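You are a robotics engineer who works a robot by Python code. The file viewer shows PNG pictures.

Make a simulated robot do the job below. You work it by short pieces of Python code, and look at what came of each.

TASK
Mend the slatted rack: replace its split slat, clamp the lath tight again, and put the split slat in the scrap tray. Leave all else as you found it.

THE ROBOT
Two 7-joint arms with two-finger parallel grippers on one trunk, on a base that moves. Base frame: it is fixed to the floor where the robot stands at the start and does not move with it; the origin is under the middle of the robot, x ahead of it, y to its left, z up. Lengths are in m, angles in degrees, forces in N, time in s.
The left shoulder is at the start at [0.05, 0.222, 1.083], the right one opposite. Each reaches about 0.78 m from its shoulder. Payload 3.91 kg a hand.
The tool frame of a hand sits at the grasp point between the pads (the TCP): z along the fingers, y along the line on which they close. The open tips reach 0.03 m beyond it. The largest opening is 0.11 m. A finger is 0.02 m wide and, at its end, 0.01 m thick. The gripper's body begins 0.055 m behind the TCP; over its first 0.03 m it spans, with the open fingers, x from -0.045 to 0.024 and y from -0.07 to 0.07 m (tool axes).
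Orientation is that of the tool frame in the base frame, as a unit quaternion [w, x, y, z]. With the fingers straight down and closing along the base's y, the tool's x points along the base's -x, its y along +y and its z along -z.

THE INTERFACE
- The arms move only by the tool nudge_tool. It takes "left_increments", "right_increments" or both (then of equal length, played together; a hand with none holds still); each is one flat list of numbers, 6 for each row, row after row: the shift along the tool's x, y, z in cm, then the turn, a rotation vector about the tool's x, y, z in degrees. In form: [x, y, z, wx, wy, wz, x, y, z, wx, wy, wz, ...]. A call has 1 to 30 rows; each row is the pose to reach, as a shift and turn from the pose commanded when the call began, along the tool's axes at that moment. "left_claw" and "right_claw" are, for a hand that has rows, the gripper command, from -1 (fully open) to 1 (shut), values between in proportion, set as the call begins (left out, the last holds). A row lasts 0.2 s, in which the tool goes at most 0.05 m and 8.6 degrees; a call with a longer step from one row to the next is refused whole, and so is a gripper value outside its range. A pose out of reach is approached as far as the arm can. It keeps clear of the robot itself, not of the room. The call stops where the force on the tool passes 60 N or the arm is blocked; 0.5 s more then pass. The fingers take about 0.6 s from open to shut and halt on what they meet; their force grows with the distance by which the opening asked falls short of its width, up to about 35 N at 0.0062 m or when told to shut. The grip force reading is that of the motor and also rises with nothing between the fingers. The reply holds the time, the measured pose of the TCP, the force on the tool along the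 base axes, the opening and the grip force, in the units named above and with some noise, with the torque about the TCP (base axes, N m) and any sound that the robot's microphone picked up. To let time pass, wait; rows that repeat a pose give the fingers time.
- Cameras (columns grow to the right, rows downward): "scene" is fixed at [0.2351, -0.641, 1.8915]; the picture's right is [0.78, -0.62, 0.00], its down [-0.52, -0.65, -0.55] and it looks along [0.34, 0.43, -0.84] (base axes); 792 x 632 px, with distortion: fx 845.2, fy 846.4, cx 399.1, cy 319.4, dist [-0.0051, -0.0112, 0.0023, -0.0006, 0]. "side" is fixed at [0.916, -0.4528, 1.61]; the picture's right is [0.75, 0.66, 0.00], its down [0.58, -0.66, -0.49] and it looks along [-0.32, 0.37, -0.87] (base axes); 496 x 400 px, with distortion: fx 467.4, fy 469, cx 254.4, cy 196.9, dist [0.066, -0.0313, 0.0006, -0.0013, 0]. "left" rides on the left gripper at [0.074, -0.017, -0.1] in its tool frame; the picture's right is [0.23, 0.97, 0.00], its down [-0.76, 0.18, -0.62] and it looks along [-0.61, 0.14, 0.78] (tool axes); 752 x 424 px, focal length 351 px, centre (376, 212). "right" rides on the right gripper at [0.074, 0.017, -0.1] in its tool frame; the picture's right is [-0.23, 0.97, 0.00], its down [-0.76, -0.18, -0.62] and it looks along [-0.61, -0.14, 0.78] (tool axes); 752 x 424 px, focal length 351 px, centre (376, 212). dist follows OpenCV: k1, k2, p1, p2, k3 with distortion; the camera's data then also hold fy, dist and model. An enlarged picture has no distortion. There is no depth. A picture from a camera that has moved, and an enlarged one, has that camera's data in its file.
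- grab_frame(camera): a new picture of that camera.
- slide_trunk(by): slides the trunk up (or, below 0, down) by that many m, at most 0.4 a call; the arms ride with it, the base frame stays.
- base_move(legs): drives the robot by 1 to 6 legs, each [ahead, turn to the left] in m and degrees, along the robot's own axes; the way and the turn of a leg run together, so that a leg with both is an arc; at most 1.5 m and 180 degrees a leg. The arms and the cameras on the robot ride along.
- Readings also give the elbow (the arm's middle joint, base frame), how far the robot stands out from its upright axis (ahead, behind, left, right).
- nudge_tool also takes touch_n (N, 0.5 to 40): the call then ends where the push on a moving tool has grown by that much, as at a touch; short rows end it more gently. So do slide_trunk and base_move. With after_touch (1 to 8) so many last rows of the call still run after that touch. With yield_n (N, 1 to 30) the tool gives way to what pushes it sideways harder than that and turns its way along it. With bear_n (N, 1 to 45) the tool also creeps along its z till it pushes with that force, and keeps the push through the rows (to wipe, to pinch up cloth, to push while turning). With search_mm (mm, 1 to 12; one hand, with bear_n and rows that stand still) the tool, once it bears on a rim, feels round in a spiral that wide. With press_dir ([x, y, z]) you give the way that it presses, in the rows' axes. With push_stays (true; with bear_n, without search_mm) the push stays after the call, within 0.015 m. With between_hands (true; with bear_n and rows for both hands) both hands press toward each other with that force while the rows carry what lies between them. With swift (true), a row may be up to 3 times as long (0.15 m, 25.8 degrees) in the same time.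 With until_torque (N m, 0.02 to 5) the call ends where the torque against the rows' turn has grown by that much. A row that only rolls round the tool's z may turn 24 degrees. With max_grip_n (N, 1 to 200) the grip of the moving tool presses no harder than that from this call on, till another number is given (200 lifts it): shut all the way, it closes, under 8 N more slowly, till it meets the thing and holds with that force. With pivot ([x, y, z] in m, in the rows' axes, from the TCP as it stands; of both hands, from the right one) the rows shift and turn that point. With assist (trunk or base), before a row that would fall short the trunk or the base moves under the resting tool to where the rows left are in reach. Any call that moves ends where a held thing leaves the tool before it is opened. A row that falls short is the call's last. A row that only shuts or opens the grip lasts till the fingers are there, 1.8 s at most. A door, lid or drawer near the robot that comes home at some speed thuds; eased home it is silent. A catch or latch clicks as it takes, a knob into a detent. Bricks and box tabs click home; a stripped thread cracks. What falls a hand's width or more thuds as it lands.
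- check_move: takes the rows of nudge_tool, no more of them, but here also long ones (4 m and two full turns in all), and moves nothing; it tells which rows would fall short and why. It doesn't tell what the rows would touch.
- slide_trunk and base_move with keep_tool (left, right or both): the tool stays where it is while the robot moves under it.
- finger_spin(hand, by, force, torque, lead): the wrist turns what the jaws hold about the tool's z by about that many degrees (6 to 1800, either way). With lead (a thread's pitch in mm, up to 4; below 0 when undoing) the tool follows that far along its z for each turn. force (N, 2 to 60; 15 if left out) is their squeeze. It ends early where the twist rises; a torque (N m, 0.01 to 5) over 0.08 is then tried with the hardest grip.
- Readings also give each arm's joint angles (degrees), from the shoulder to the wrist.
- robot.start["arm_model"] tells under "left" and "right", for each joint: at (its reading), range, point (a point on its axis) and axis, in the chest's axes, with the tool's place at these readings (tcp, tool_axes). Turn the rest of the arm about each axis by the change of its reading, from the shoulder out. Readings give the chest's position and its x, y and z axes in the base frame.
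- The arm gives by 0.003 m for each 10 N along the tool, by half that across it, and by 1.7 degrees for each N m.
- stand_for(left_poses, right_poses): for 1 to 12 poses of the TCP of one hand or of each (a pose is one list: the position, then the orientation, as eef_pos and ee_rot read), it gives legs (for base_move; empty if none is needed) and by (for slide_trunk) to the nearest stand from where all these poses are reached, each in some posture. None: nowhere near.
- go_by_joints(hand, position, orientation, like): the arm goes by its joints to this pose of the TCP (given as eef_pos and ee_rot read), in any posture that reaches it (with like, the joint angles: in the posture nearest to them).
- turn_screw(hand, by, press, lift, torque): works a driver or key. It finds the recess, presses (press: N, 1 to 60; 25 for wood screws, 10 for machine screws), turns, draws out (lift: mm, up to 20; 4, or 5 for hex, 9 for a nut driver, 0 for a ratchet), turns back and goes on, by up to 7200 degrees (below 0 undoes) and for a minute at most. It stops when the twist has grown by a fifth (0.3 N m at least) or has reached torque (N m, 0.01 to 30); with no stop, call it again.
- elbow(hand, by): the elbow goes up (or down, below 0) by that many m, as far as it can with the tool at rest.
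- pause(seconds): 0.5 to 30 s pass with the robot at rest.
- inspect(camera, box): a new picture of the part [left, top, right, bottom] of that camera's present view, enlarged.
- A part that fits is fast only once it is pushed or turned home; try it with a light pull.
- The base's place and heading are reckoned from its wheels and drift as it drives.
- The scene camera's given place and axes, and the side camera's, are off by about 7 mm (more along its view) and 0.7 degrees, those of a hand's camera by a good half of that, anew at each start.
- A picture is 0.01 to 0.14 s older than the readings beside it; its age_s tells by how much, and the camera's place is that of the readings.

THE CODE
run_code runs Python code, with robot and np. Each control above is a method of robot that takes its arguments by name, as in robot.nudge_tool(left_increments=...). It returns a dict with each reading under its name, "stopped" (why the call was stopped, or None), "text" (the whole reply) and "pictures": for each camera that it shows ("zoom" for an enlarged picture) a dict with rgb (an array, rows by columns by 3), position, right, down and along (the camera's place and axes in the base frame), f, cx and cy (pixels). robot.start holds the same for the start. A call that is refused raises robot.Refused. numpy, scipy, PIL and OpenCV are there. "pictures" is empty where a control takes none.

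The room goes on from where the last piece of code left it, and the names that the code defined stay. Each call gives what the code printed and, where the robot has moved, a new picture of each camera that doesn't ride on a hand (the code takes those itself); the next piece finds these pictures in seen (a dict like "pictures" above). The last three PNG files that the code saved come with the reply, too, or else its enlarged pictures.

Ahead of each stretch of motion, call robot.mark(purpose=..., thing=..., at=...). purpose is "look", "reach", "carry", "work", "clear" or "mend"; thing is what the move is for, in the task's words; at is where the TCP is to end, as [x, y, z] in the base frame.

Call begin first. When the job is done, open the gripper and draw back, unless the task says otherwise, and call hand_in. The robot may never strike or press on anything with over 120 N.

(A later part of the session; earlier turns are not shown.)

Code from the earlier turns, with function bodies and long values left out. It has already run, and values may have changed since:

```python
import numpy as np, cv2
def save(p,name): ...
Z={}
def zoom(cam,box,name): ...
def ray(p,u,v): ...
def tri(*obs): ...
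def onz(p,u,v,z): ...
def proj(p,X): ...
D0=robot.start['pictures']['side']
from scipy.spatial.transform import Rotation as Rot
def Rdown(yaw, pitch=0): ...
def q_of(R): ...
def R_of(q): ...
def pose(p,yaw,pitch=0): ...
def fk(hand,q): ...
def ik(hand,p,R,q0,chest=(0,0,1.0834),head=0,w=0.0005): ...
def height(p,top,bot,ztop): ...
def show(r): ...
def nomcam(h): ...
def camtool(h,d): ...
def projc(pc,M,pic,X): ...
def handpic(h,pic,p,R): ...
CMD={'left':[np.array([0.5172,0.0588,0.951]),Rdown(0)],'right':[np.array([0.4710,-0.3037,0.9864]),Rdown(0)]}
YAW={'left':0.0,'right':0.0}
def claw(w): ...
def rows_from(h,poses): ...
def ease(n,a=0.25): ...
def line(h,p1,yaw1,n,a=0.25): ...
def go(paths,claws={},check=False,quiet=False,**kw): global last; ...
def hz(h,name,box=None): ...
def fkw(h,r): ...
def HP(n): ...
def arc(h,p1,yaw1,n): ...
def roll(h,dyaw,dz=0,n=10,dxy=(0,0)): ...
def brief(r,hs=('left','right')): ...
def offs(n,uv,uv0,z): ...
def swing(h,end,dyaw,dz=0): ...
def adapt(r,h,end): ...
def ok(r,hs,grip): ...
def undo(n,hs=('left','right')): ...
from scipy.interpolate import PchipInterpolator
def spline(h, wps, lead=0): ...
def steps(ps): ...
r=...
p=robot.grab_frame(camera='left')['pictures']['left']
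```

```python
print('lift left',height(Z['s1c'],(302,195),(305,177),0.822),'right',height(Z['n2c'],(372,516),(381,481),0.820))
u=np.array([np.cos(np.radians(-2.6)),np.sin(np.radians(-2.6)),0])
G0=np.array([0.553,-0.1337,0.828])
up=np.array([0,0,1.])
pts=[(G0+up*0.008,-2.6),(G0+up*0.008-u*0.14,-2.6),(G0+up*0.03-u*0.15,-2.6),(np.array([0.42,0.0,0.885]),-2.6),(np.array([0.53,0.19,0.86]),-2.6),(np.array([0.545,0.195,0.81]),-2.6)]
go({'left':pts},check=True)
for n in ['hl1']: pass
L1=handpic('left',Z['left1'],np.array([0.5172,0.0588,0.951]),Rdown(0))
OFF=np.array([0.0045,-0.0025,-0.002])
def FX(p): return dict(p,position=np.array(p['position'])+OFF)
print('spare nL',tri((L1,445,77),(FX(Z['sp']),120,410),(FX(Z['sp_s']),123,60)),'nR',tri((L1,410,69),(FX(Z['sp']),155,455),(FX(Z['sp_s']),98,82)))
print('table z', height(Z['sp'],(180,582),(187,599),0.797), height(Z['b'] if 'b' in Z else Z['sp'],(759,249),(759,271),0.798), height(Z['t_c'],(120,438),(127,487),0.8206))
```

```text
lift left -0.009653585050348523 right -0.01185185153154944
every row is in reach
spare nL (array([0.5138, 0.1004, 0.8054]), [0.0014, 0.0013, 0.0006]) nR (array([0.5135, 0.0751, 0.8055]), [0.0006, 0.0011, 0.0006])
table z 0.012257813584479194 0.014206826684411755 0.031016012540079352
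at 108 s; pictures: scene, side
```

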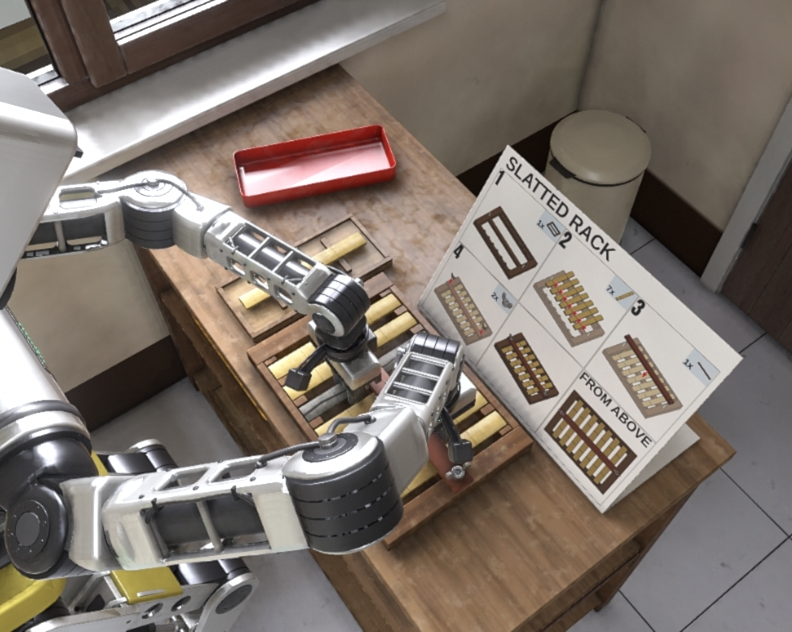

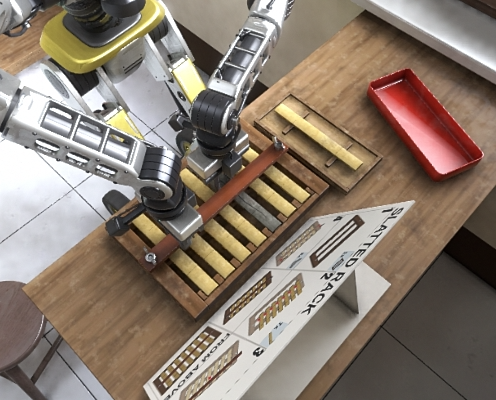

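```python
R0=handpic('right',Z['right0'],np.array([0.3523,-0.3042,0.987]),Rdown(0)); R1=handpic('right',Z['right1'],np.array([0.4710,-0.3037,0.9864]),Rdown(0))
print('table corner',tri((R1,112,47),(FX(D0),22,288)))
for z in [0.75,0.85,0.95]: print('pelvis',onz(seen['side'],128,70,z))
PIT={'left':0.0,'right':0.0}
def spline(h,wps,lead=0):
    ts=[0]+[w[0] for w in wps]; V=[np.r_[CMD[h][0],YAW[h],PIT[h]]]+[np.r_[w[1],w[2],(w[3] if len(w)>3 else 0)] for w in wps]
    ts=[-1]+ts+[ts[-1]+1]; V=[V[0]]+V+[V[-1]]
    f=PchipInterpolator(ts,np.array(V)); out=[(CMD[h][0].copy(),YAW[h],PIT[h])]*lead
    for t in range(1,ts[-2]+1):
        v=f(t); out.append((v[:3],float(v[3]),float(v[4])))
    return out
_go=go
def go(paths,claws={},check=False,**kw):
    r=_go(paths,claws,check=check,**kw)
    if not check:
        for h,ps in paths.items():
            if r['stopped'] is None: PIT[h]=ps[-1][2] if len(ps[-1])>2 else 0.0
            else:
                zz=Rot.from_euler('z',-YAW[h],degrees=True).apply(CMD[h][1].as_matrix()[:,2]); PIT[h]=float(np.degrees(np.arcsin(zz[0])))
    return r
zoom('scene',[205,270,275,345],'tz_c'); zoom('side',[325,160,395,205],'tz_s')
```

```text
table corner (array([ 0.4227, -0.5232,  0.7762]), [0.0015, 0.0015])
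pelvis [ 0.13   -0.0277  0.75  ]
pelvis [ 0.2214 -0.0771  0.85  ]
pelvis [ 0.3128 -0.1266  0.95  ]
at 108 s; pictures: tz_c.png, tz_s.png
```

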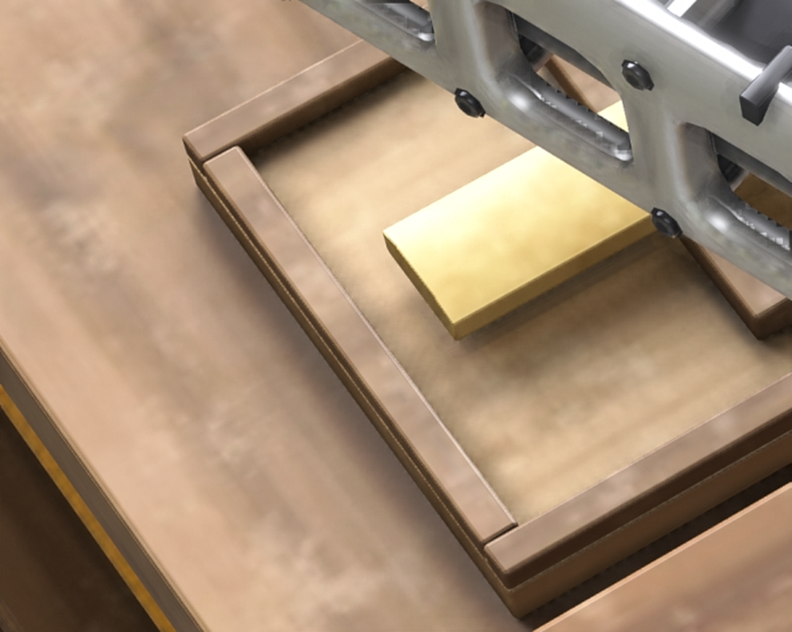

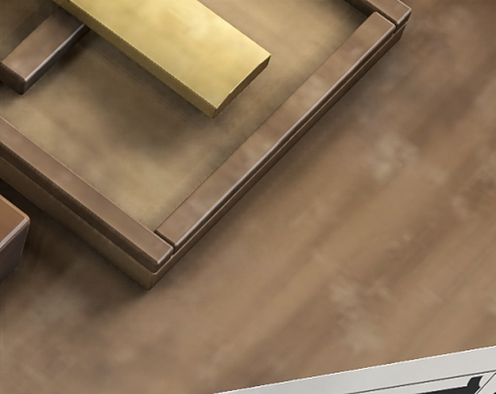

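```python
print('tray h',height(Z['tz_c'],(503,573),(517,618),0.797),height(Z['tz_s'],(157,263),(150,290),0.798))
robot.mark(purpose='carry',thing='split slat',at=[0.553,-0.1337,0.836])
PL=spline('left',[(5,G0+up*0.008,-2.6,-1.5)])
PR=spline('right',[(5,[0.5839,-0.280,0.8535],-272.5,0.4)])
r=go({'left':PL,'right':PR},touch_n=6)
print(Z.keys())
zoom('side',[245,120,315,180],'s1d');zoom('scene',[283,385,343,433],'en_d');zoom('side',[250,200,300,240],'ef_d')
```

```text
tray h 0.015651206653045757 0.01502969362732709
L [ 0.5519 -0.1338  0.8346] yaw -2.8 z [-0.026  0.003 -1.   ] F [0.1, -0.1, -0.5] T [0.0, 0.03, 0.02] w 0.0247 g 34.9 q [79, -14, -86, 58, 78, -90, 69]
R [ 0.5821 -0.2808  0.8512] yaw 87.7 z [ 0.     0.006 -1.   ] F [-0.1, -0.4, -1.7] T [-0.12, 0.01, 0.02] w 0.029 g 34.5 q [-56, 141, 31, 96, -63, 54, 127]
t 108.8 stopped None {"left joints allow a turn about the tool's z of": [240.0, -100.0], "right joints allow a turn about the tool's z of": [50.0, -300.0], 'chest position': [0.1195, 0.0004, 1.0865]}
dict_keys(['n1', 'n2', 'card', 's1', 's2', 'sp', 'left0', 'right0', 't_s', 't_c', 'sp_s', 'e1', 'e2', 'e_s', 'legs', 'legs_c', 'th1', 'spe_s', 'spe_c', 'en_s', 'ef_s', 'en_c', 'left1', 'right1', 'hl1', 'hr1', 'hlf', 'hrf1', 'hrf2', 'fl_s', 'hl2', 'hr2', 'hl3', 'hr3', 'hl4', 'hr4', 'hl5', 'hr5', 'hl6', 'hr6', 'hl7', 'hr7', 'hl8', 'hr8', 'hl9', 'hr9', 'n1b', 'hl10', 'hr10', 'L10', 's1b', 'n2b', 'two', 'hl11', 'hr11', 's1c', 'n2c', 'L12', 'tz_c', 'tz_s'])
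at 109 s; pictures: scene, side, s1d.png, en_d.png, ef_d.png
```

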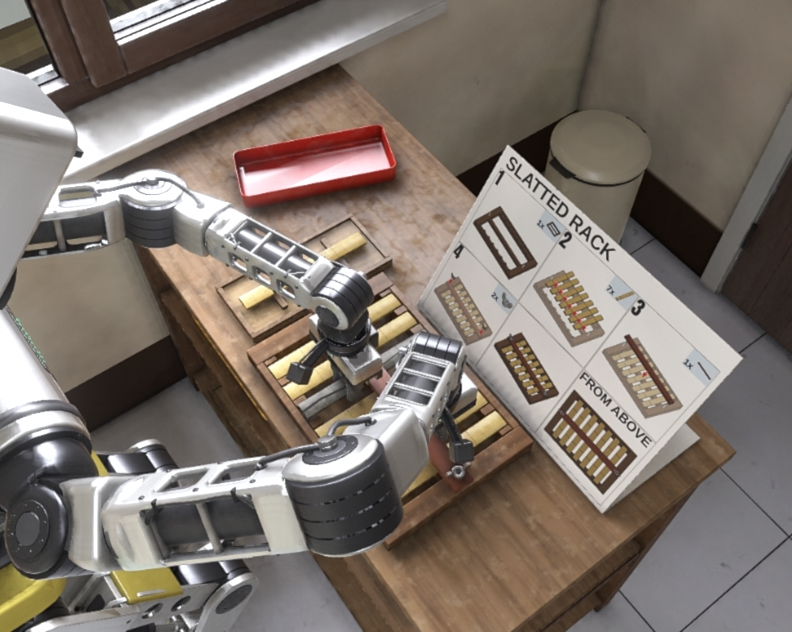

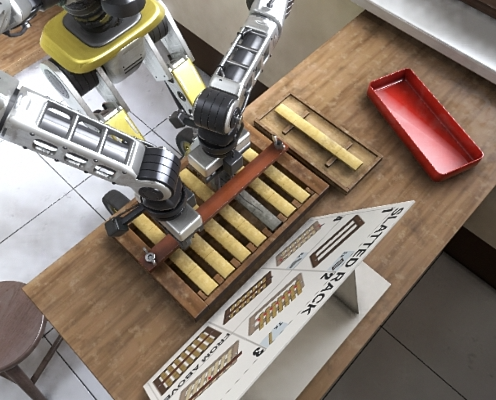

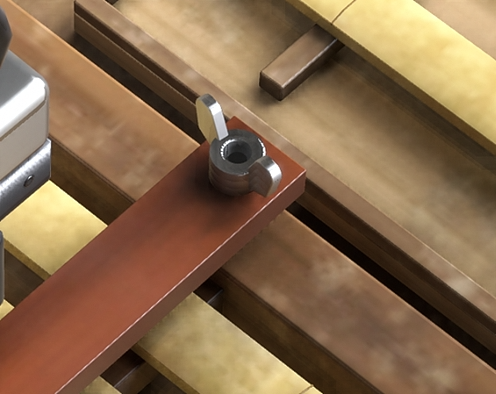

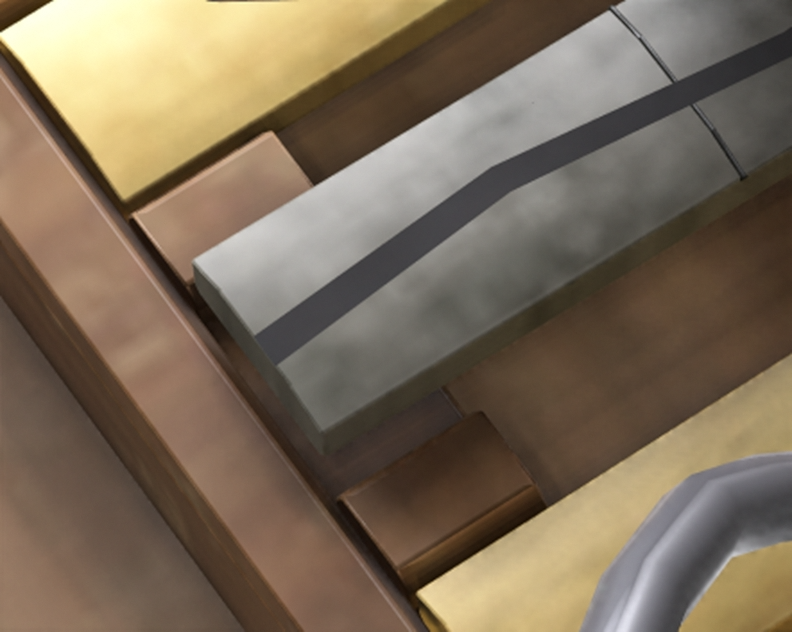

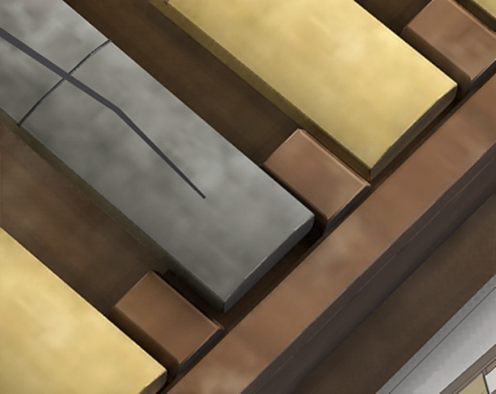

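```python
print(height(Z['en_d'],(338,479),(322,432),0.8076), height(Z['s1d'],(302,195),(306,169),0.822))
robot.mark(purpose='carry',thing='split slat',at=list(G0+up*0.014-u*0.142))
PL=spline('left',[(5,G0+up*0.0115-u*0.019,-2.6,-1.9),(9,G0+up*0.0138-u*0.04,-2.6,-2.2),(29,G0+up*0.0138-u*0.142,-2.6,-2.2)])
print(steps(PL))
r=go({'left':PL},touch_n=6)
zoom('side',[150,90,300,250],'two')
```

```text
-0.011520325547468624 -0.01387187417052227
(np.float64(0.006797336025848156), np.float64(0.0))
L [ 0.4112 -0.1261  0.8399] yaw -2.7 z [-0.036 -0.001 -0.999] F [0.1, -1.4, -0.7] T [-0.02, 0.0, 0.02] w 0.0247 g 34.9 q [75, -8, -88, 93, 78, -94, 98]
R [ 0.5822 -0.2808  0.8514] yaw 87.7 z [ 0.     0.006 -1.   ] F [-0.3, -0.2, -1.4] T [-0.16, 0.01, -0.01] w 0.029 g 35.5 q [-56, 141, 31, 96, -63, 54, 127]
t 115.5 stopped None {"left joints allow a turn about the tool's z of": [270.0, -80.0], 'chest position': [0.1195, 0.0004, 1.0862]}
at 116 s; pictures: scene, side, two.png
```

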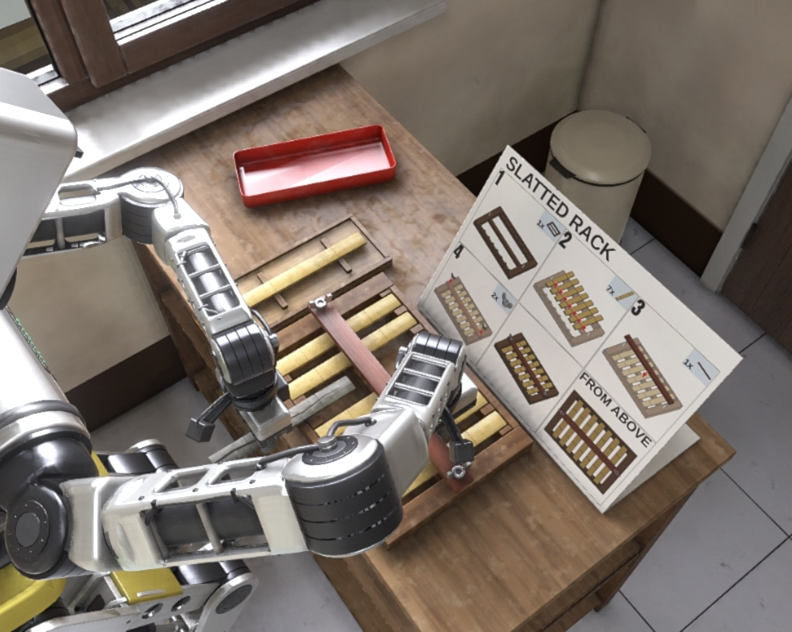

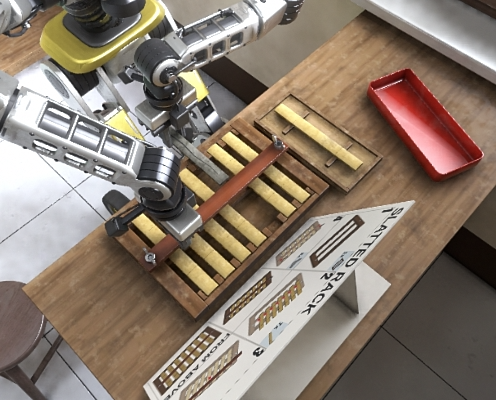

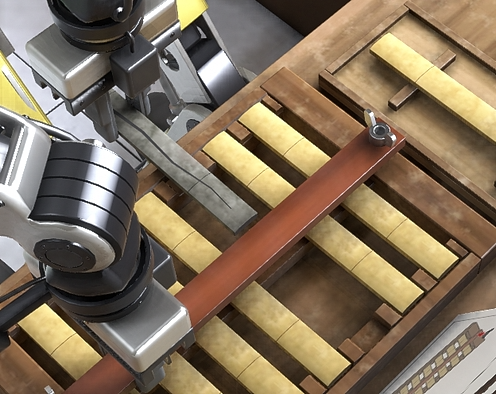

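```python
robot.mark(purpose='carry',thing='split slat',at=[0.555,0.190,0.811])
PL=spline('left',[(4,[0.409,-0.120,0.872],-2.6,-1),(9,[0.415,-0.02,0.898],-2.6,0),(15,[0.50,0.15,0.885],-2.6,0),(19,[0.551,0.188,0.848],-2.6,0),(23,[0.555,0.190,0.820],-2.6,0)])
print(steps(PL))
r=go({'left':PL})
r=go({'left':spline('left',[(6,[0.555,0.190,0.808],-2.6,0)])},touch_n=2.5)
zoom('side',[270,50,420,170],'two')
```

```text
(np.float64(0.037192520915920714), np.float64(0.0))
L [0.5551 0.1911 0.8182] yaw -2.6 z [-0.002  0.002 -1.   ] F [-0.4, 0.7, 0.1] T [0.04, 0.03, -0.03] w 0.0247 g 35.1 q [75, 46, -85, 103, 79, -87, 55]
R [ 0.5823 -0.2808  0.8514] yaw 87.7 z [ 0.     0.006 -1.   ] F [-0.7, 0.4, -1.8] T [-0.12, 0.02, -0.01] w 0.029 g 34.7 q [-56, 141, 31, 96, -63, 54, 126]
t 120.4 stopped None {"left joints allow a turn about the tool's z of": [220.0, -120.0], 'chest position': [0.1191, 0.0006, 1.083]}
STOPPED; resync left
L [0.5552 0.191  0.8107] yaw -2.7 z [-0.002  0.002 -1.   ] F [0.3, 0.0, 1.1] T [-0.04, 0.02, 0.01] w 0.0247 g 34.8 q [74, 45, -85, 102, 78, -86, 54]
R [ 0.5822 -0.2808  0.8514] yaw 87.7 z [ 0.     0.006 -1.   ] F [-0.1, 0.1, -1.3] T [-0.16, 0.02, 0.03] w 0.029 g 34.7 q [-56, 141, 31, 96, -63, 54, 126]
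t 122.2 stopped stopped in row 6 (left hand): the force on the tool changed by as much as was asked; the commanded pose now lies on the row's line, as far along as the tool got {"left joints allow a turn about the tool's z of": [220.0, -120.0], 'chest position': [0.119, 0.0006, 1.083], 'stopped in row 6 (left hand)': "the force on the tool changed by as much as was asked; the commanded pose now lies on the row's line, as far along as the tool got"}
at 122 s; pictures: scene, side, two.png
```

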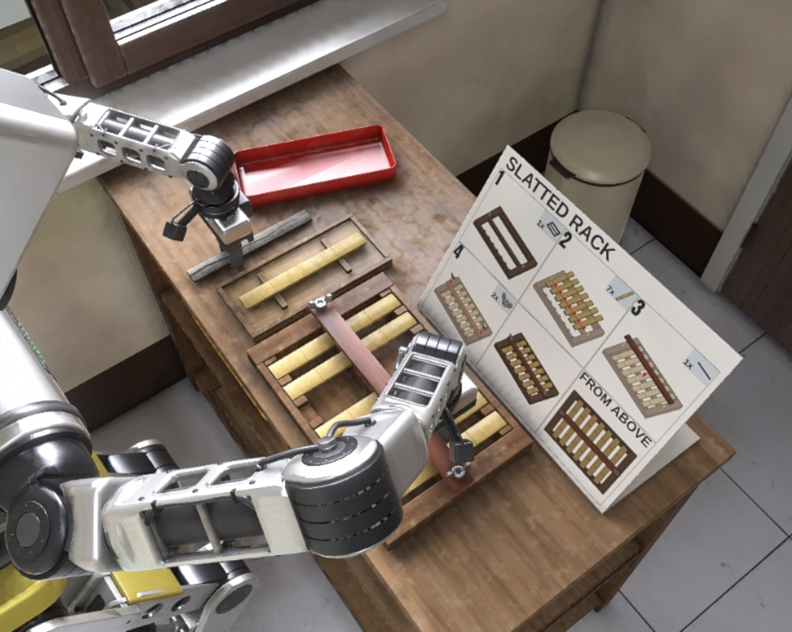

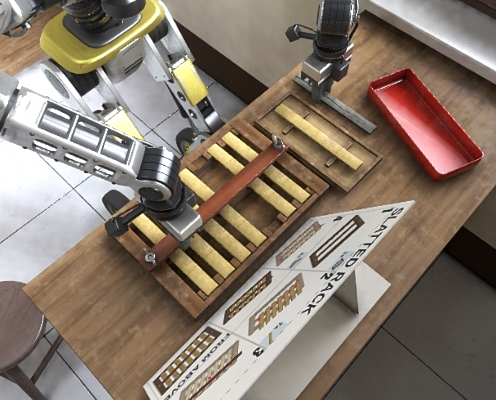

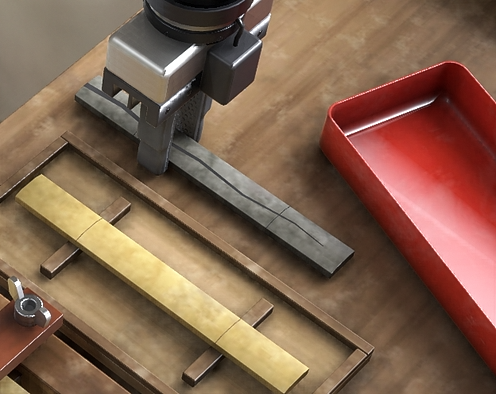

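```python
CMD['left']=[np.array([0.555,0.190,0.8115]),Rdown(-2.6)]; YAW['left']=-2.6; PIT['left']=0.0
robot.mark(purpose='reach',thing='spare slat',at=[0.5903,0.0839,0.850])
PL=spline('left',[(4,[0.556,0.187,0.848],-2.6),(8,[0.573,0.135,0.866],-2.8),(13,[0.5903,0.0839,0.851],-2.9)],lead=1)
r=go({'left':PL},{'left':0.036})
hz('left','hl13',[230,0,590,203]);zoom('side',[270,50,420,170],'two')
```

```text
L [0.5913 0.0818 0.8489] yaw -2.8 z [-0.004  0.004 -1.   ] F [-0.2, 0.9, -0.4] T [0.03, 0.0, 0.0] w 0.0358 g 0.2 q [79, 25, -84, 88, 80, -92, 60]
R [ 0.5823 -0.2808  0.8513] yaw 87.7 z [ 0.     0.006 -1.   ] F [-0.7, 0.3, -1.1] T [-0.15, -0.01, -0.01] w 0.029 g 35.3 q [-56, 141, 31, 96, -63, 54, 127]
t 125.5 stopped None {"left joints allow a turn about the tool's z of": [230.0, -110.0], 'chest position': [0.1196, 0.0006, 1.0865]}
at 126 s; pictures: scene, side, hl13.png, two.png
```

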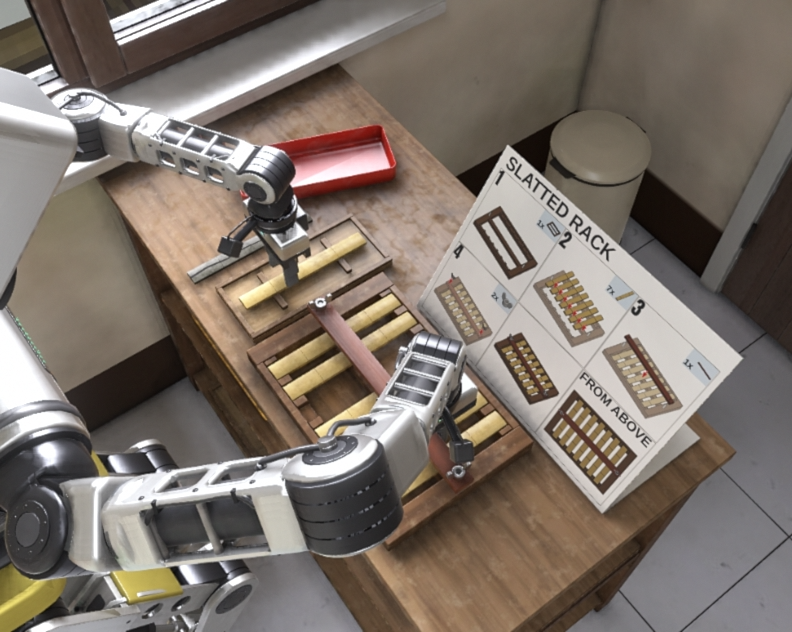

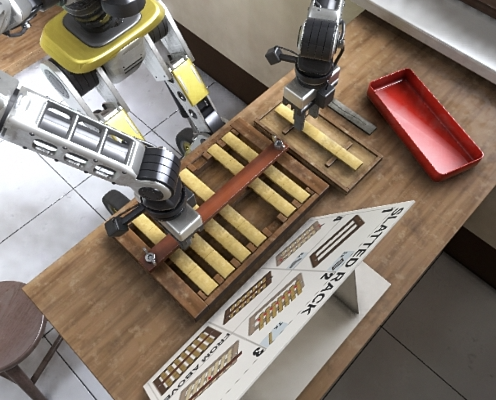

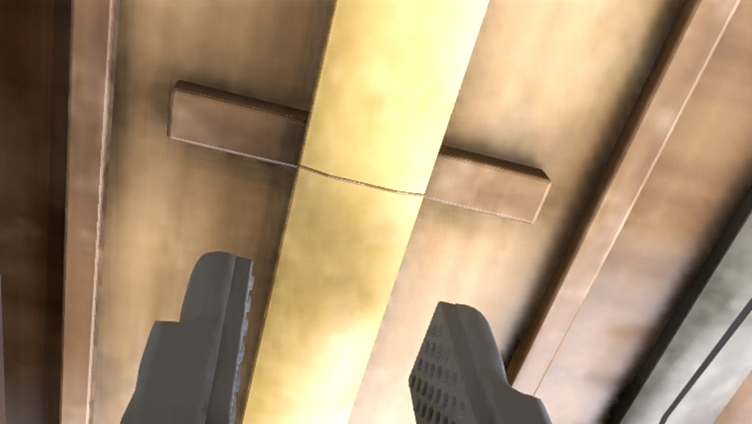

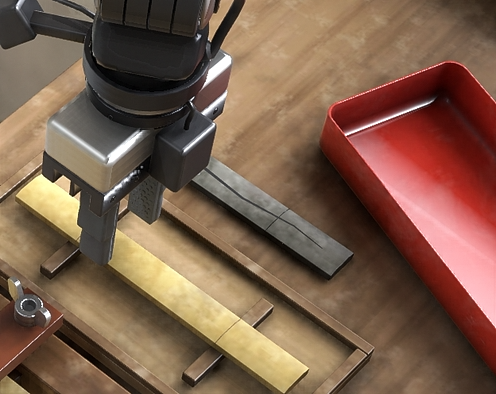

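```python
P=HP('hl13')
for z in [0.8055,0.807]:
    a=onz(P,299,166,z);b=onz(P,423,195,z);print(z,(a+b)/2,np.linalg.norm(a-b))
a=onz(P,337,2,0.806);b=onz(P,245,420,0.806);c=onz(P,490,2,0.806);d=onz(P,349,420,0.806)
print(a,b,c,d,np.degrees(np.arctan2(*(b-a)[1::-1])),np.degrees(np.arctan2(*(d-c)[1::-1])))
print('node from end: spare',np.linalg.norm(onz(Z['spe_c'],301,402,0.807)-onz(Z['spe_c'],769,142,0.807)),'split',np.linalg.norm(onz(Z['en_c'],338,479,0.8076)-onz(Z['en_c'],754,219,0.8076)))
```

```text
0.8055 [0.5668 0.0846 0.8055] 0.025272361738839063
0.807 [0.5663 0.0844 0.807 ] 0.025010616281743146
[0.5379 0.0735 0.806 ] [0.629  0.0697 0.806 ] [0.5332 0.0991 0.806 ] [0.6243 0.0948 0.806 ] -2.440887590075592 -2.715117224993588
node from end: spare 0.05391320978076625 split 0.05384458620147252
at 126 s; pictures: none, as the robot has not moved
```

```python
robot.mark(purpose='reach',thing='spare slat',at=[0.5885,0.0835,0.8288])
r=go({'left':spline('left',[(5,[0.5885,0.0835,0.8288],-2.7)])},{'left':0.033})
hz('left','hl14',[250,70,510,217])
if np.linalg.norm(r['left_ft_force'])<3:
    r=go({'left':[([0.5885,0.0835,0.8288],-2.7,0)]*2},{'left':0.0})
hz('left','hl15',[250,70,510,217]);zoom('side',[260,70,390,190],'two')
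```

```text
L [0.5898 0.0844 0.8282] yaw -2.7 z [ 0.002 -0.002 -1.   ] F [0.3, -0.4, -0.4] T [-0.01, 0.01, 0.0] w 0.0328 g 0.0 q [77, 25, -84, 88, 78, -89, 60]
R [ 0.5822 -0.2808  0.8514] yaw 87.7 z [ 0.     0.006 -1.   ] F [0.0, 0.6, -1.6] T [-0.14, -0.03, 0.0] w 0.029 g 34.9 q [-56, 141, 31, 96, -63, 54, 127]
t 126.8 stopped None {"left joints allow a turn about the tool's z of": [230.0, -110.0], 'chest position': [0.1196, 0.0006, 1.0865]}
L [0.5873 0.0848 0.8268] yaw -2.7 z [ 0.004 -0.002 -1.   ] F [0.4, 0.9, -0.4] T [0.01, -0.05, 0.02] w 0.0245 g 34.6 q [77, 25, -84, 89, 78, -89, 60]
R [ 0.5823 -0.2808  0.8514] yaw 87.7 z [ 0.     0.006 -1.   ] F [0.0, -0.1, -2.2] T [-0.13, -0.01, 0.0] w 0.029 g 35.1 q [-56, 141, 31, 96, -63, 54, 127]
t 127.6 stopped None {'left_mean force': [0.03, -0.08, -0.51], 'right_mean force': [0.12, -0.28, -1.63], "left joints allow a turn about the tool's z of": [230.0, -110.0], 'chest position': [0.1196, 0.0006, 1.0865]}
at 128 s; pictures: scene, side, hl14.png, hl15.png, two.png
```

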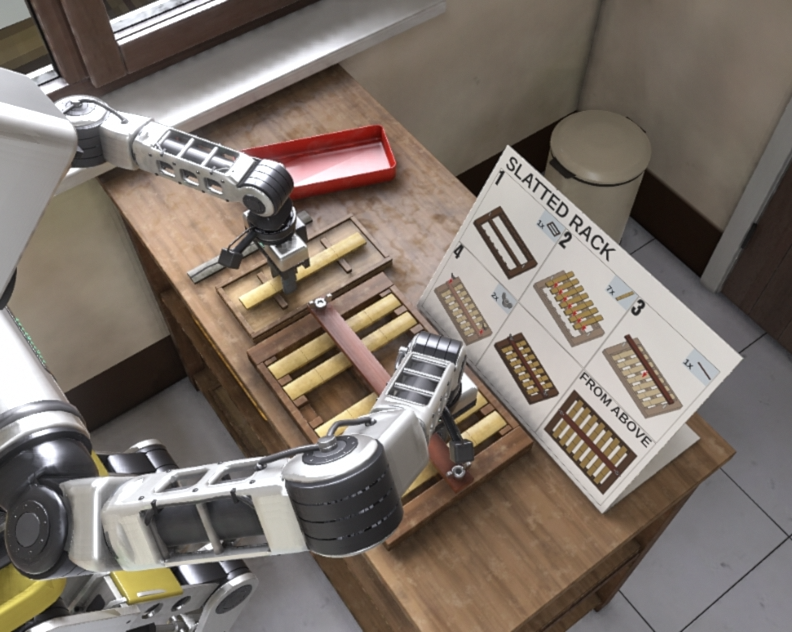

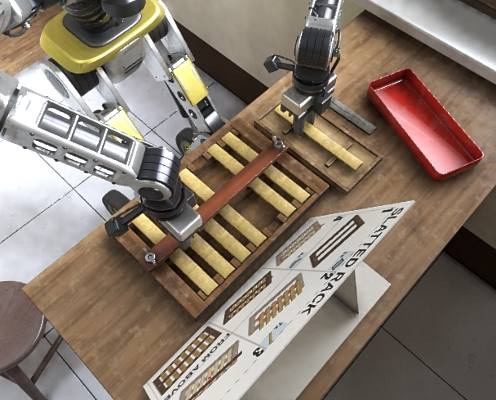

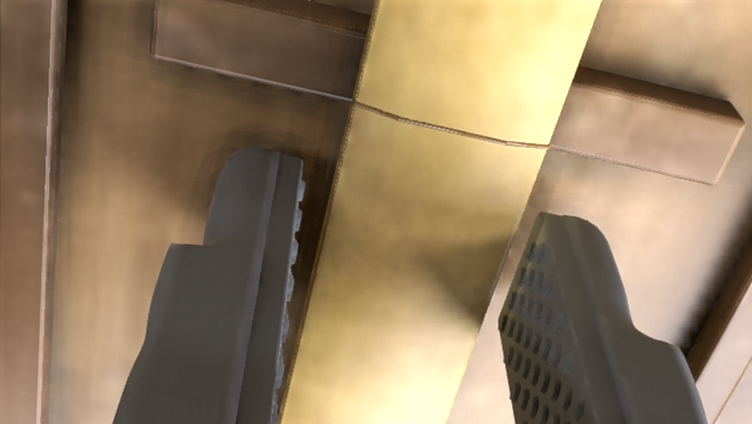

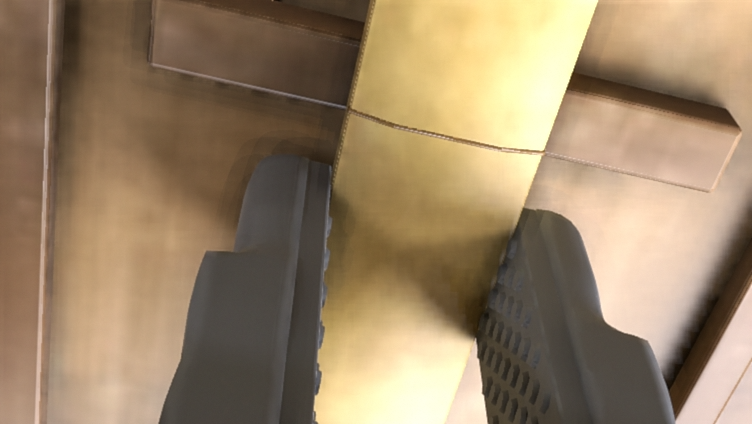

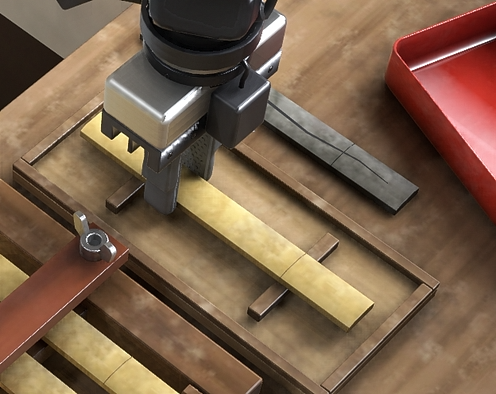

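```python
G1=G0+up*0.0008
E=G1+up*0.0138-u*0.142
robot.mark(purpose='carry',thing='spare slat',at=list(E))
PL=spline('left',[(4,[0.583,0.0835,0.858],-2.7,0),(10,[0.47,0.062,0.895],-2.6,0),(15,[0.412,-0.04,0.895],-2.6,-0.7),(19,[0.409,-0.120,0.872],-2.6,-1.6),(24,E,-2.6,-2.2)])
print(steps(PL))
r=go({'left':PL})
zoom('side',[150,90,300,250],'two');zoom('scene',[320,355,390,411],'tip_c');zoom('side',[200,160,260,208],'tip_s')
```

```text
(np.float64(0.027367404772121528), np.float64(0.02407407407407458))
L [ 0.4114 -0.1266  0.8416] yaw -2.5 z [-0.042  0.003 -0.999] F [0.6, -0.9, -0.2] T [0.01, 0.04, -0.04] w 0.0245 g 34.8 q [77, -8, -89, 93, 80, -93, 98]
R [ 0.5823 -0.2808  0.8514] yaw 87.7 z [ 0.     0.006 -1.   ] F [0.6, -0.4, -1.0] T [-0.09, 0.03, 0.02] w 0.029 g 35.0 q [-56, 141, 31, 96, -63, 55, 126]
t 133.0 stopped None {"left joints allow a turn about the tool's z of": [270.0, -80.0], 'chest position': [0.1183, -0.0003, 1.0831]}
at 133 s; pictures: scene, side, two.png, tip_c.png, tip_s.png
```

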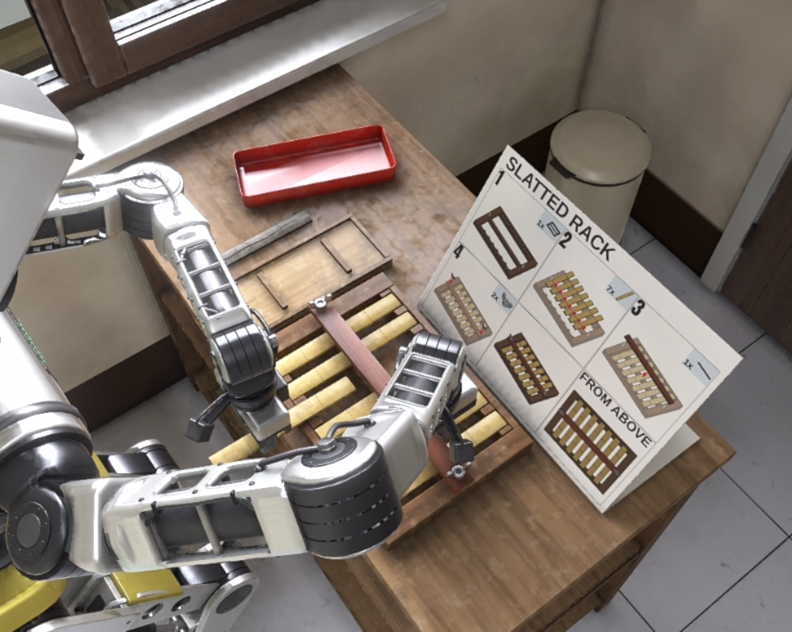

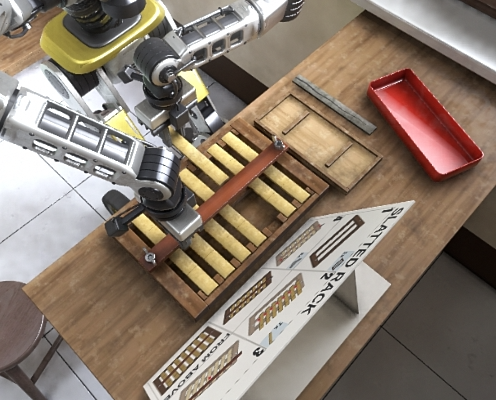

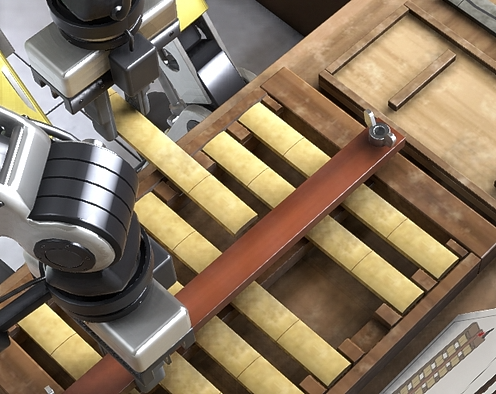

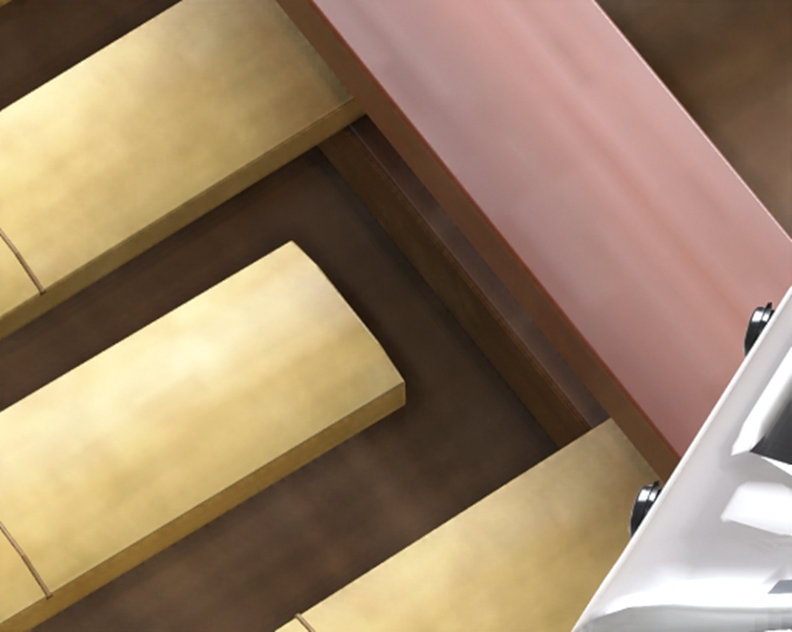

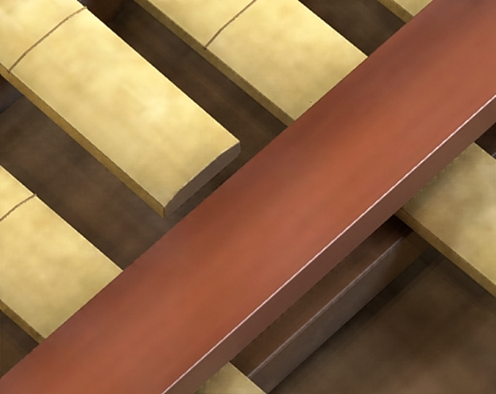

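```python
a=tri((Z['tip_c'],292,240),(Z['tip_s'],240,142));b=tri((Z['tip_c'],405,382),(Z['tip_s'],164,207));print(a,b)
if 0.810<(a[0][2]+b[0][2])/2<0.8185:
    robot.mark(purpose='carry',thing='spare slat',at=list(G1+up*0.008))
    PL=spline('left',[(20,G1+up*0.0132-u*0.04,-2.6,-2.2),(24,G1+up*0.011-u*0.019,-2.6,-1.8),(29,G1+up*0.008,-2.6,-1.0)])
    r=go({'left':PL},touch_n=4)
zoom('side',[245,120,315,180],'s1e');zoom('scene',[283,385,343,433],'en_e');zoom('side',[250,200,300,240],'ef_e')
```

```text
(array([ 0.5545, -0.117 ,  0.8141]), [0.0006, 0.0006]) (array([ 0.5534, -0.1427,  0.8143]), [0.0004, 0.0004])
L [ 0.5518 -0.134   0.8353] yaw -2.8 z [-0.016  0.002 -1.   ] F [-0.2, -0.2, -0.2] T [0.01, 0.02, -0.02] w 0.0245 g 34.7 q [80, -13, -87, 59, 80, -90, 70]
R [ 0.5823 -0.2808  0.8514] yaw 87.7 z [ 0.     0.006 -1.   ] F [0.3, 0.5, -0.9] T [-0.14, 0.02, 0.0] w 0.029 g 35.0 q [-56, 141, 31, 96, -63, 55, 126]
t 139.7 stopped None {"left joints allow a turn about the tool's z of": [240.0, -100.0], 'chest position': [0.1183, -0.0003, 1.0833]}
at 140 s; pictures: scene, side, s1e.png, en_e.png, ef_e.png
```

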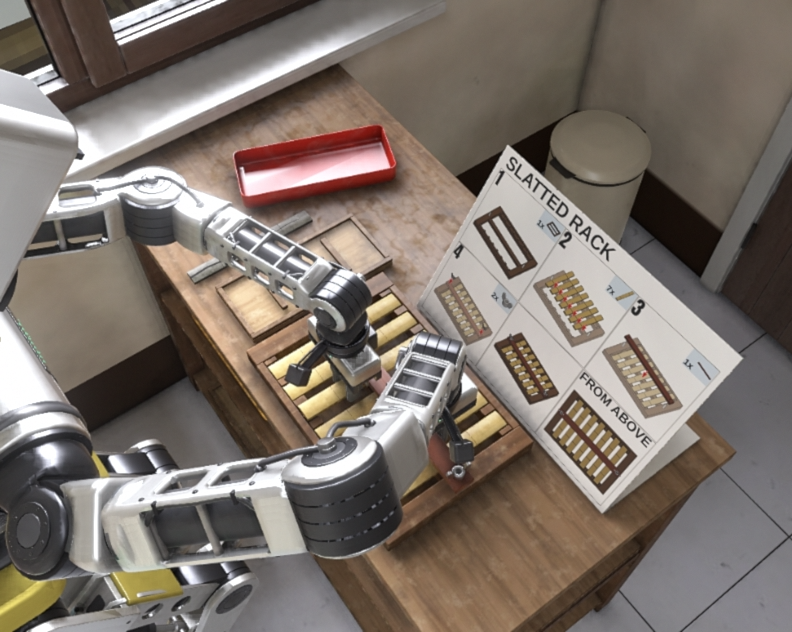

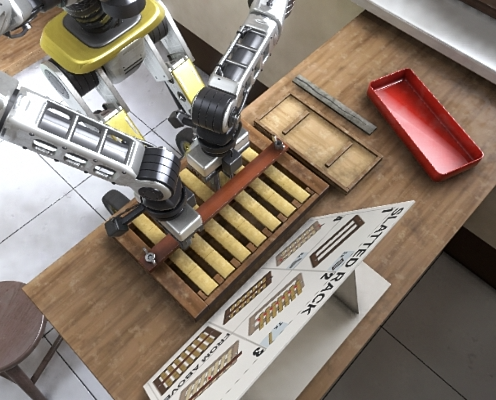

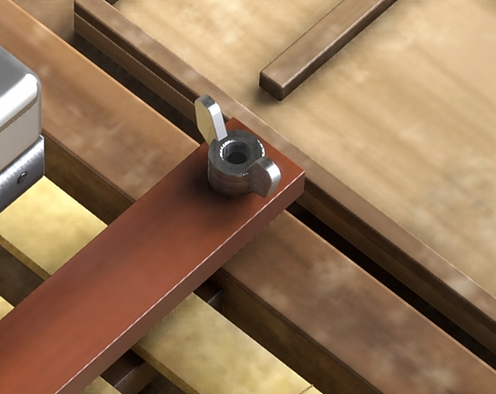

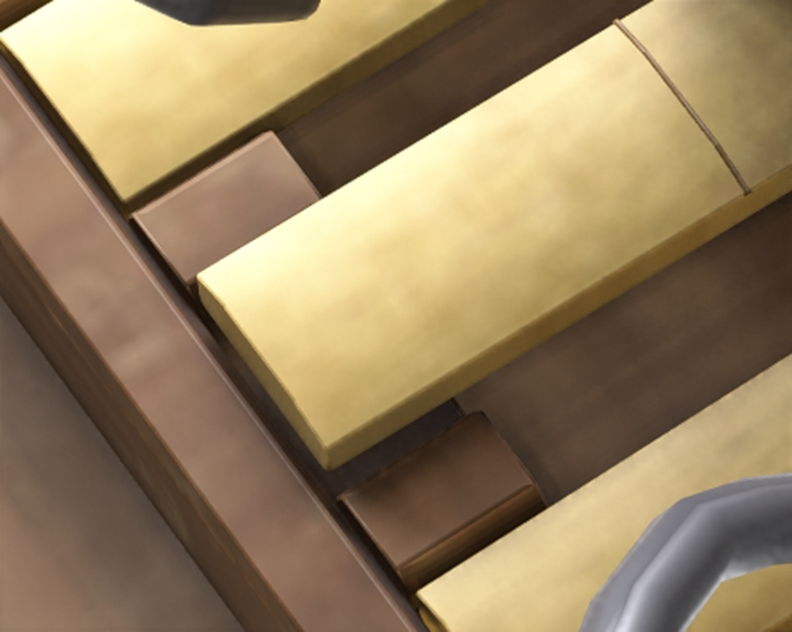

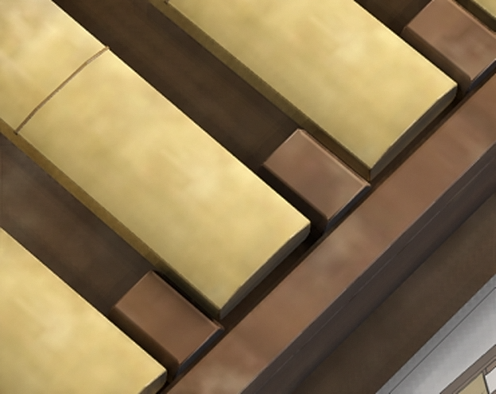

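```python
robot.mark(purpose='carry',thing='spare slat',at=list(G1))
r=go({'left':spline('left',[(6,G1-up*0.0003,-2.45,0.0)])},touch_n=3)
zoom('scene',[283,385,343,433],'en_f');zoom('side',[250,200,300,240],'ef_f')
```

```text
STOPPED; resync left
L [ 0.5528 -0.1345  0.8303] yaw -2.6 z [ 0.004  0.004 -1.   ] F [-0.2, -0.5, 0.0] T [-0.02, 0.01, 0.03] w 0.0245 g 35.3 q [79, -13, -88, 60, 78, -89, 70]
R [ 0.5822 -0.2808  0.8514] yaw 87.7 z [ 0.     0.006 -1.   ] F [-1.0, -0.6, -0.9] T [-0.14, 0.01, 0.0] w 0.029 g 34.8 q [-56, 141, 31, 96, -63, 55, 126]
t 141.6 stopped stopped in row 6 (left hand): the force on the tool changed by as much as was asked; the commanded pose now lies on the row's line, as far along as the tool got {"left joints allow a turn about the tool's z of": [240.0, -100.0], 'chest position': [0.1182, -0.0003, 1.0833], 'stopped in row 6 (left hand)': "the force on the tool changed by as much as was asked; the commanded pose now lies on the row's line, as far along as the tool got"}
at 142 s; pictures: scene, side, en_f.png, ef_f.png
```

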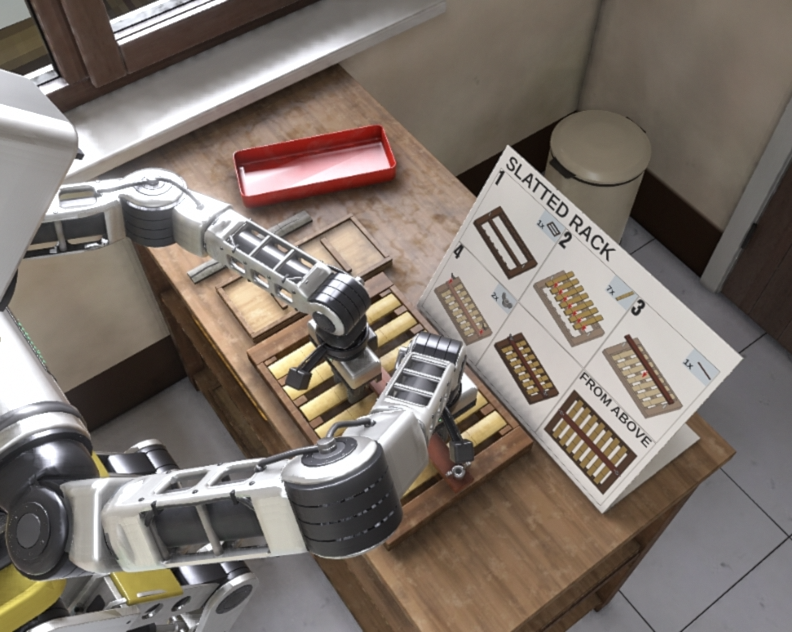

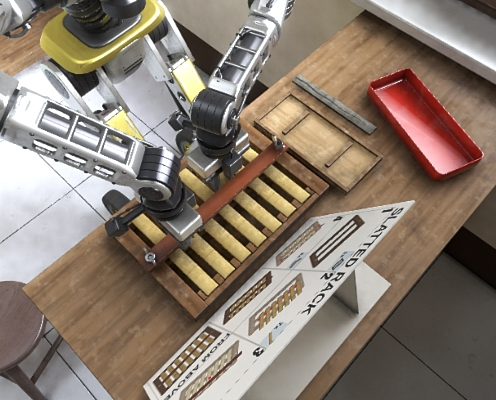

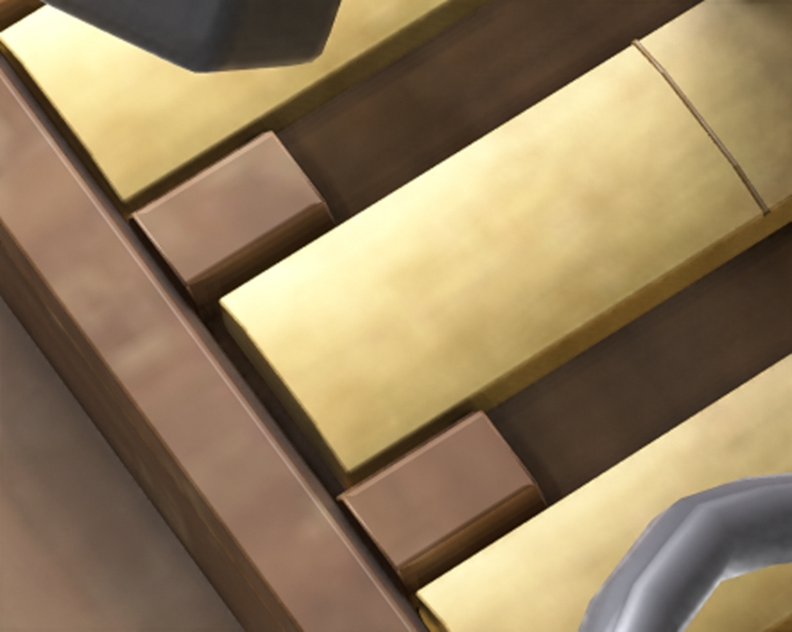

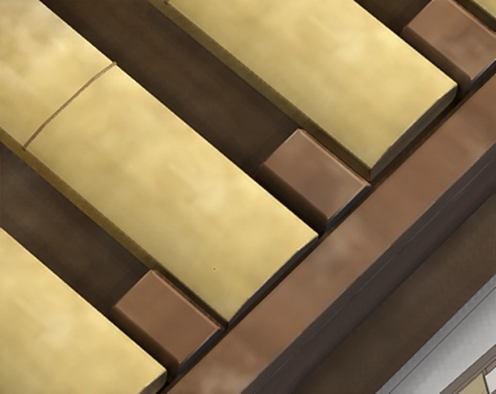

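```python
CMD['left']=[np.array([0.553,-0.1337,0.8312]),Rdown(-2.45)]; YAW['left']=-2.45; PIT['left']=0.0
robot.mark(purpose='carry',thing='lath',at=[0.5839,-0.280,0.839])
PL=spline('left',[(8,[0.551,-0.1335,0.868],-2.45)],lead=1)
PR=spline('right',[(8,[0.5839,-0.280,0.8392],-272.5,0.0)],lead=1)
r=go({'left':PL,'right':PR},{'left':0.032})
zoom('side',[245,120,315,180],'s1f');zoom('scene',[420,445,495,505],'n2f');zoom('side',[250,200,300,240],'ef_g')
```

```text
L [ 0.5522 -0.1314  0.8649] yaw -2.6 z [-0.002 -0.006 -1.   ] F [1.1, -0.2, 0.1] T [0.02, -0.02, -0.02] w 0.0318 g 0.0 q [82, -12, -85, 62, 80, -92, 71]
R [ 0.5838 -0.2811  0.8398] yaw 87.7 z [ 0.     0.003 -1.   ] F [-0.6, 0.0, 0.0] T [0.04, 0.01, -0.03] w 0.029 g 35.2 q [-58, 141, 30, 96, -63, 53, 127]
t 144.0 stopped None {"left joints allow a turn about the tool's z of": [240.0, -100.0], "right joints allow a turn about the tool's z of": [50.0, -300.0], 'chest position': [0.1182, -0.0003, 1.0833]}
at 144 s; pictures: scene, side, s1f.png, n2f.png, ef_g.png
```

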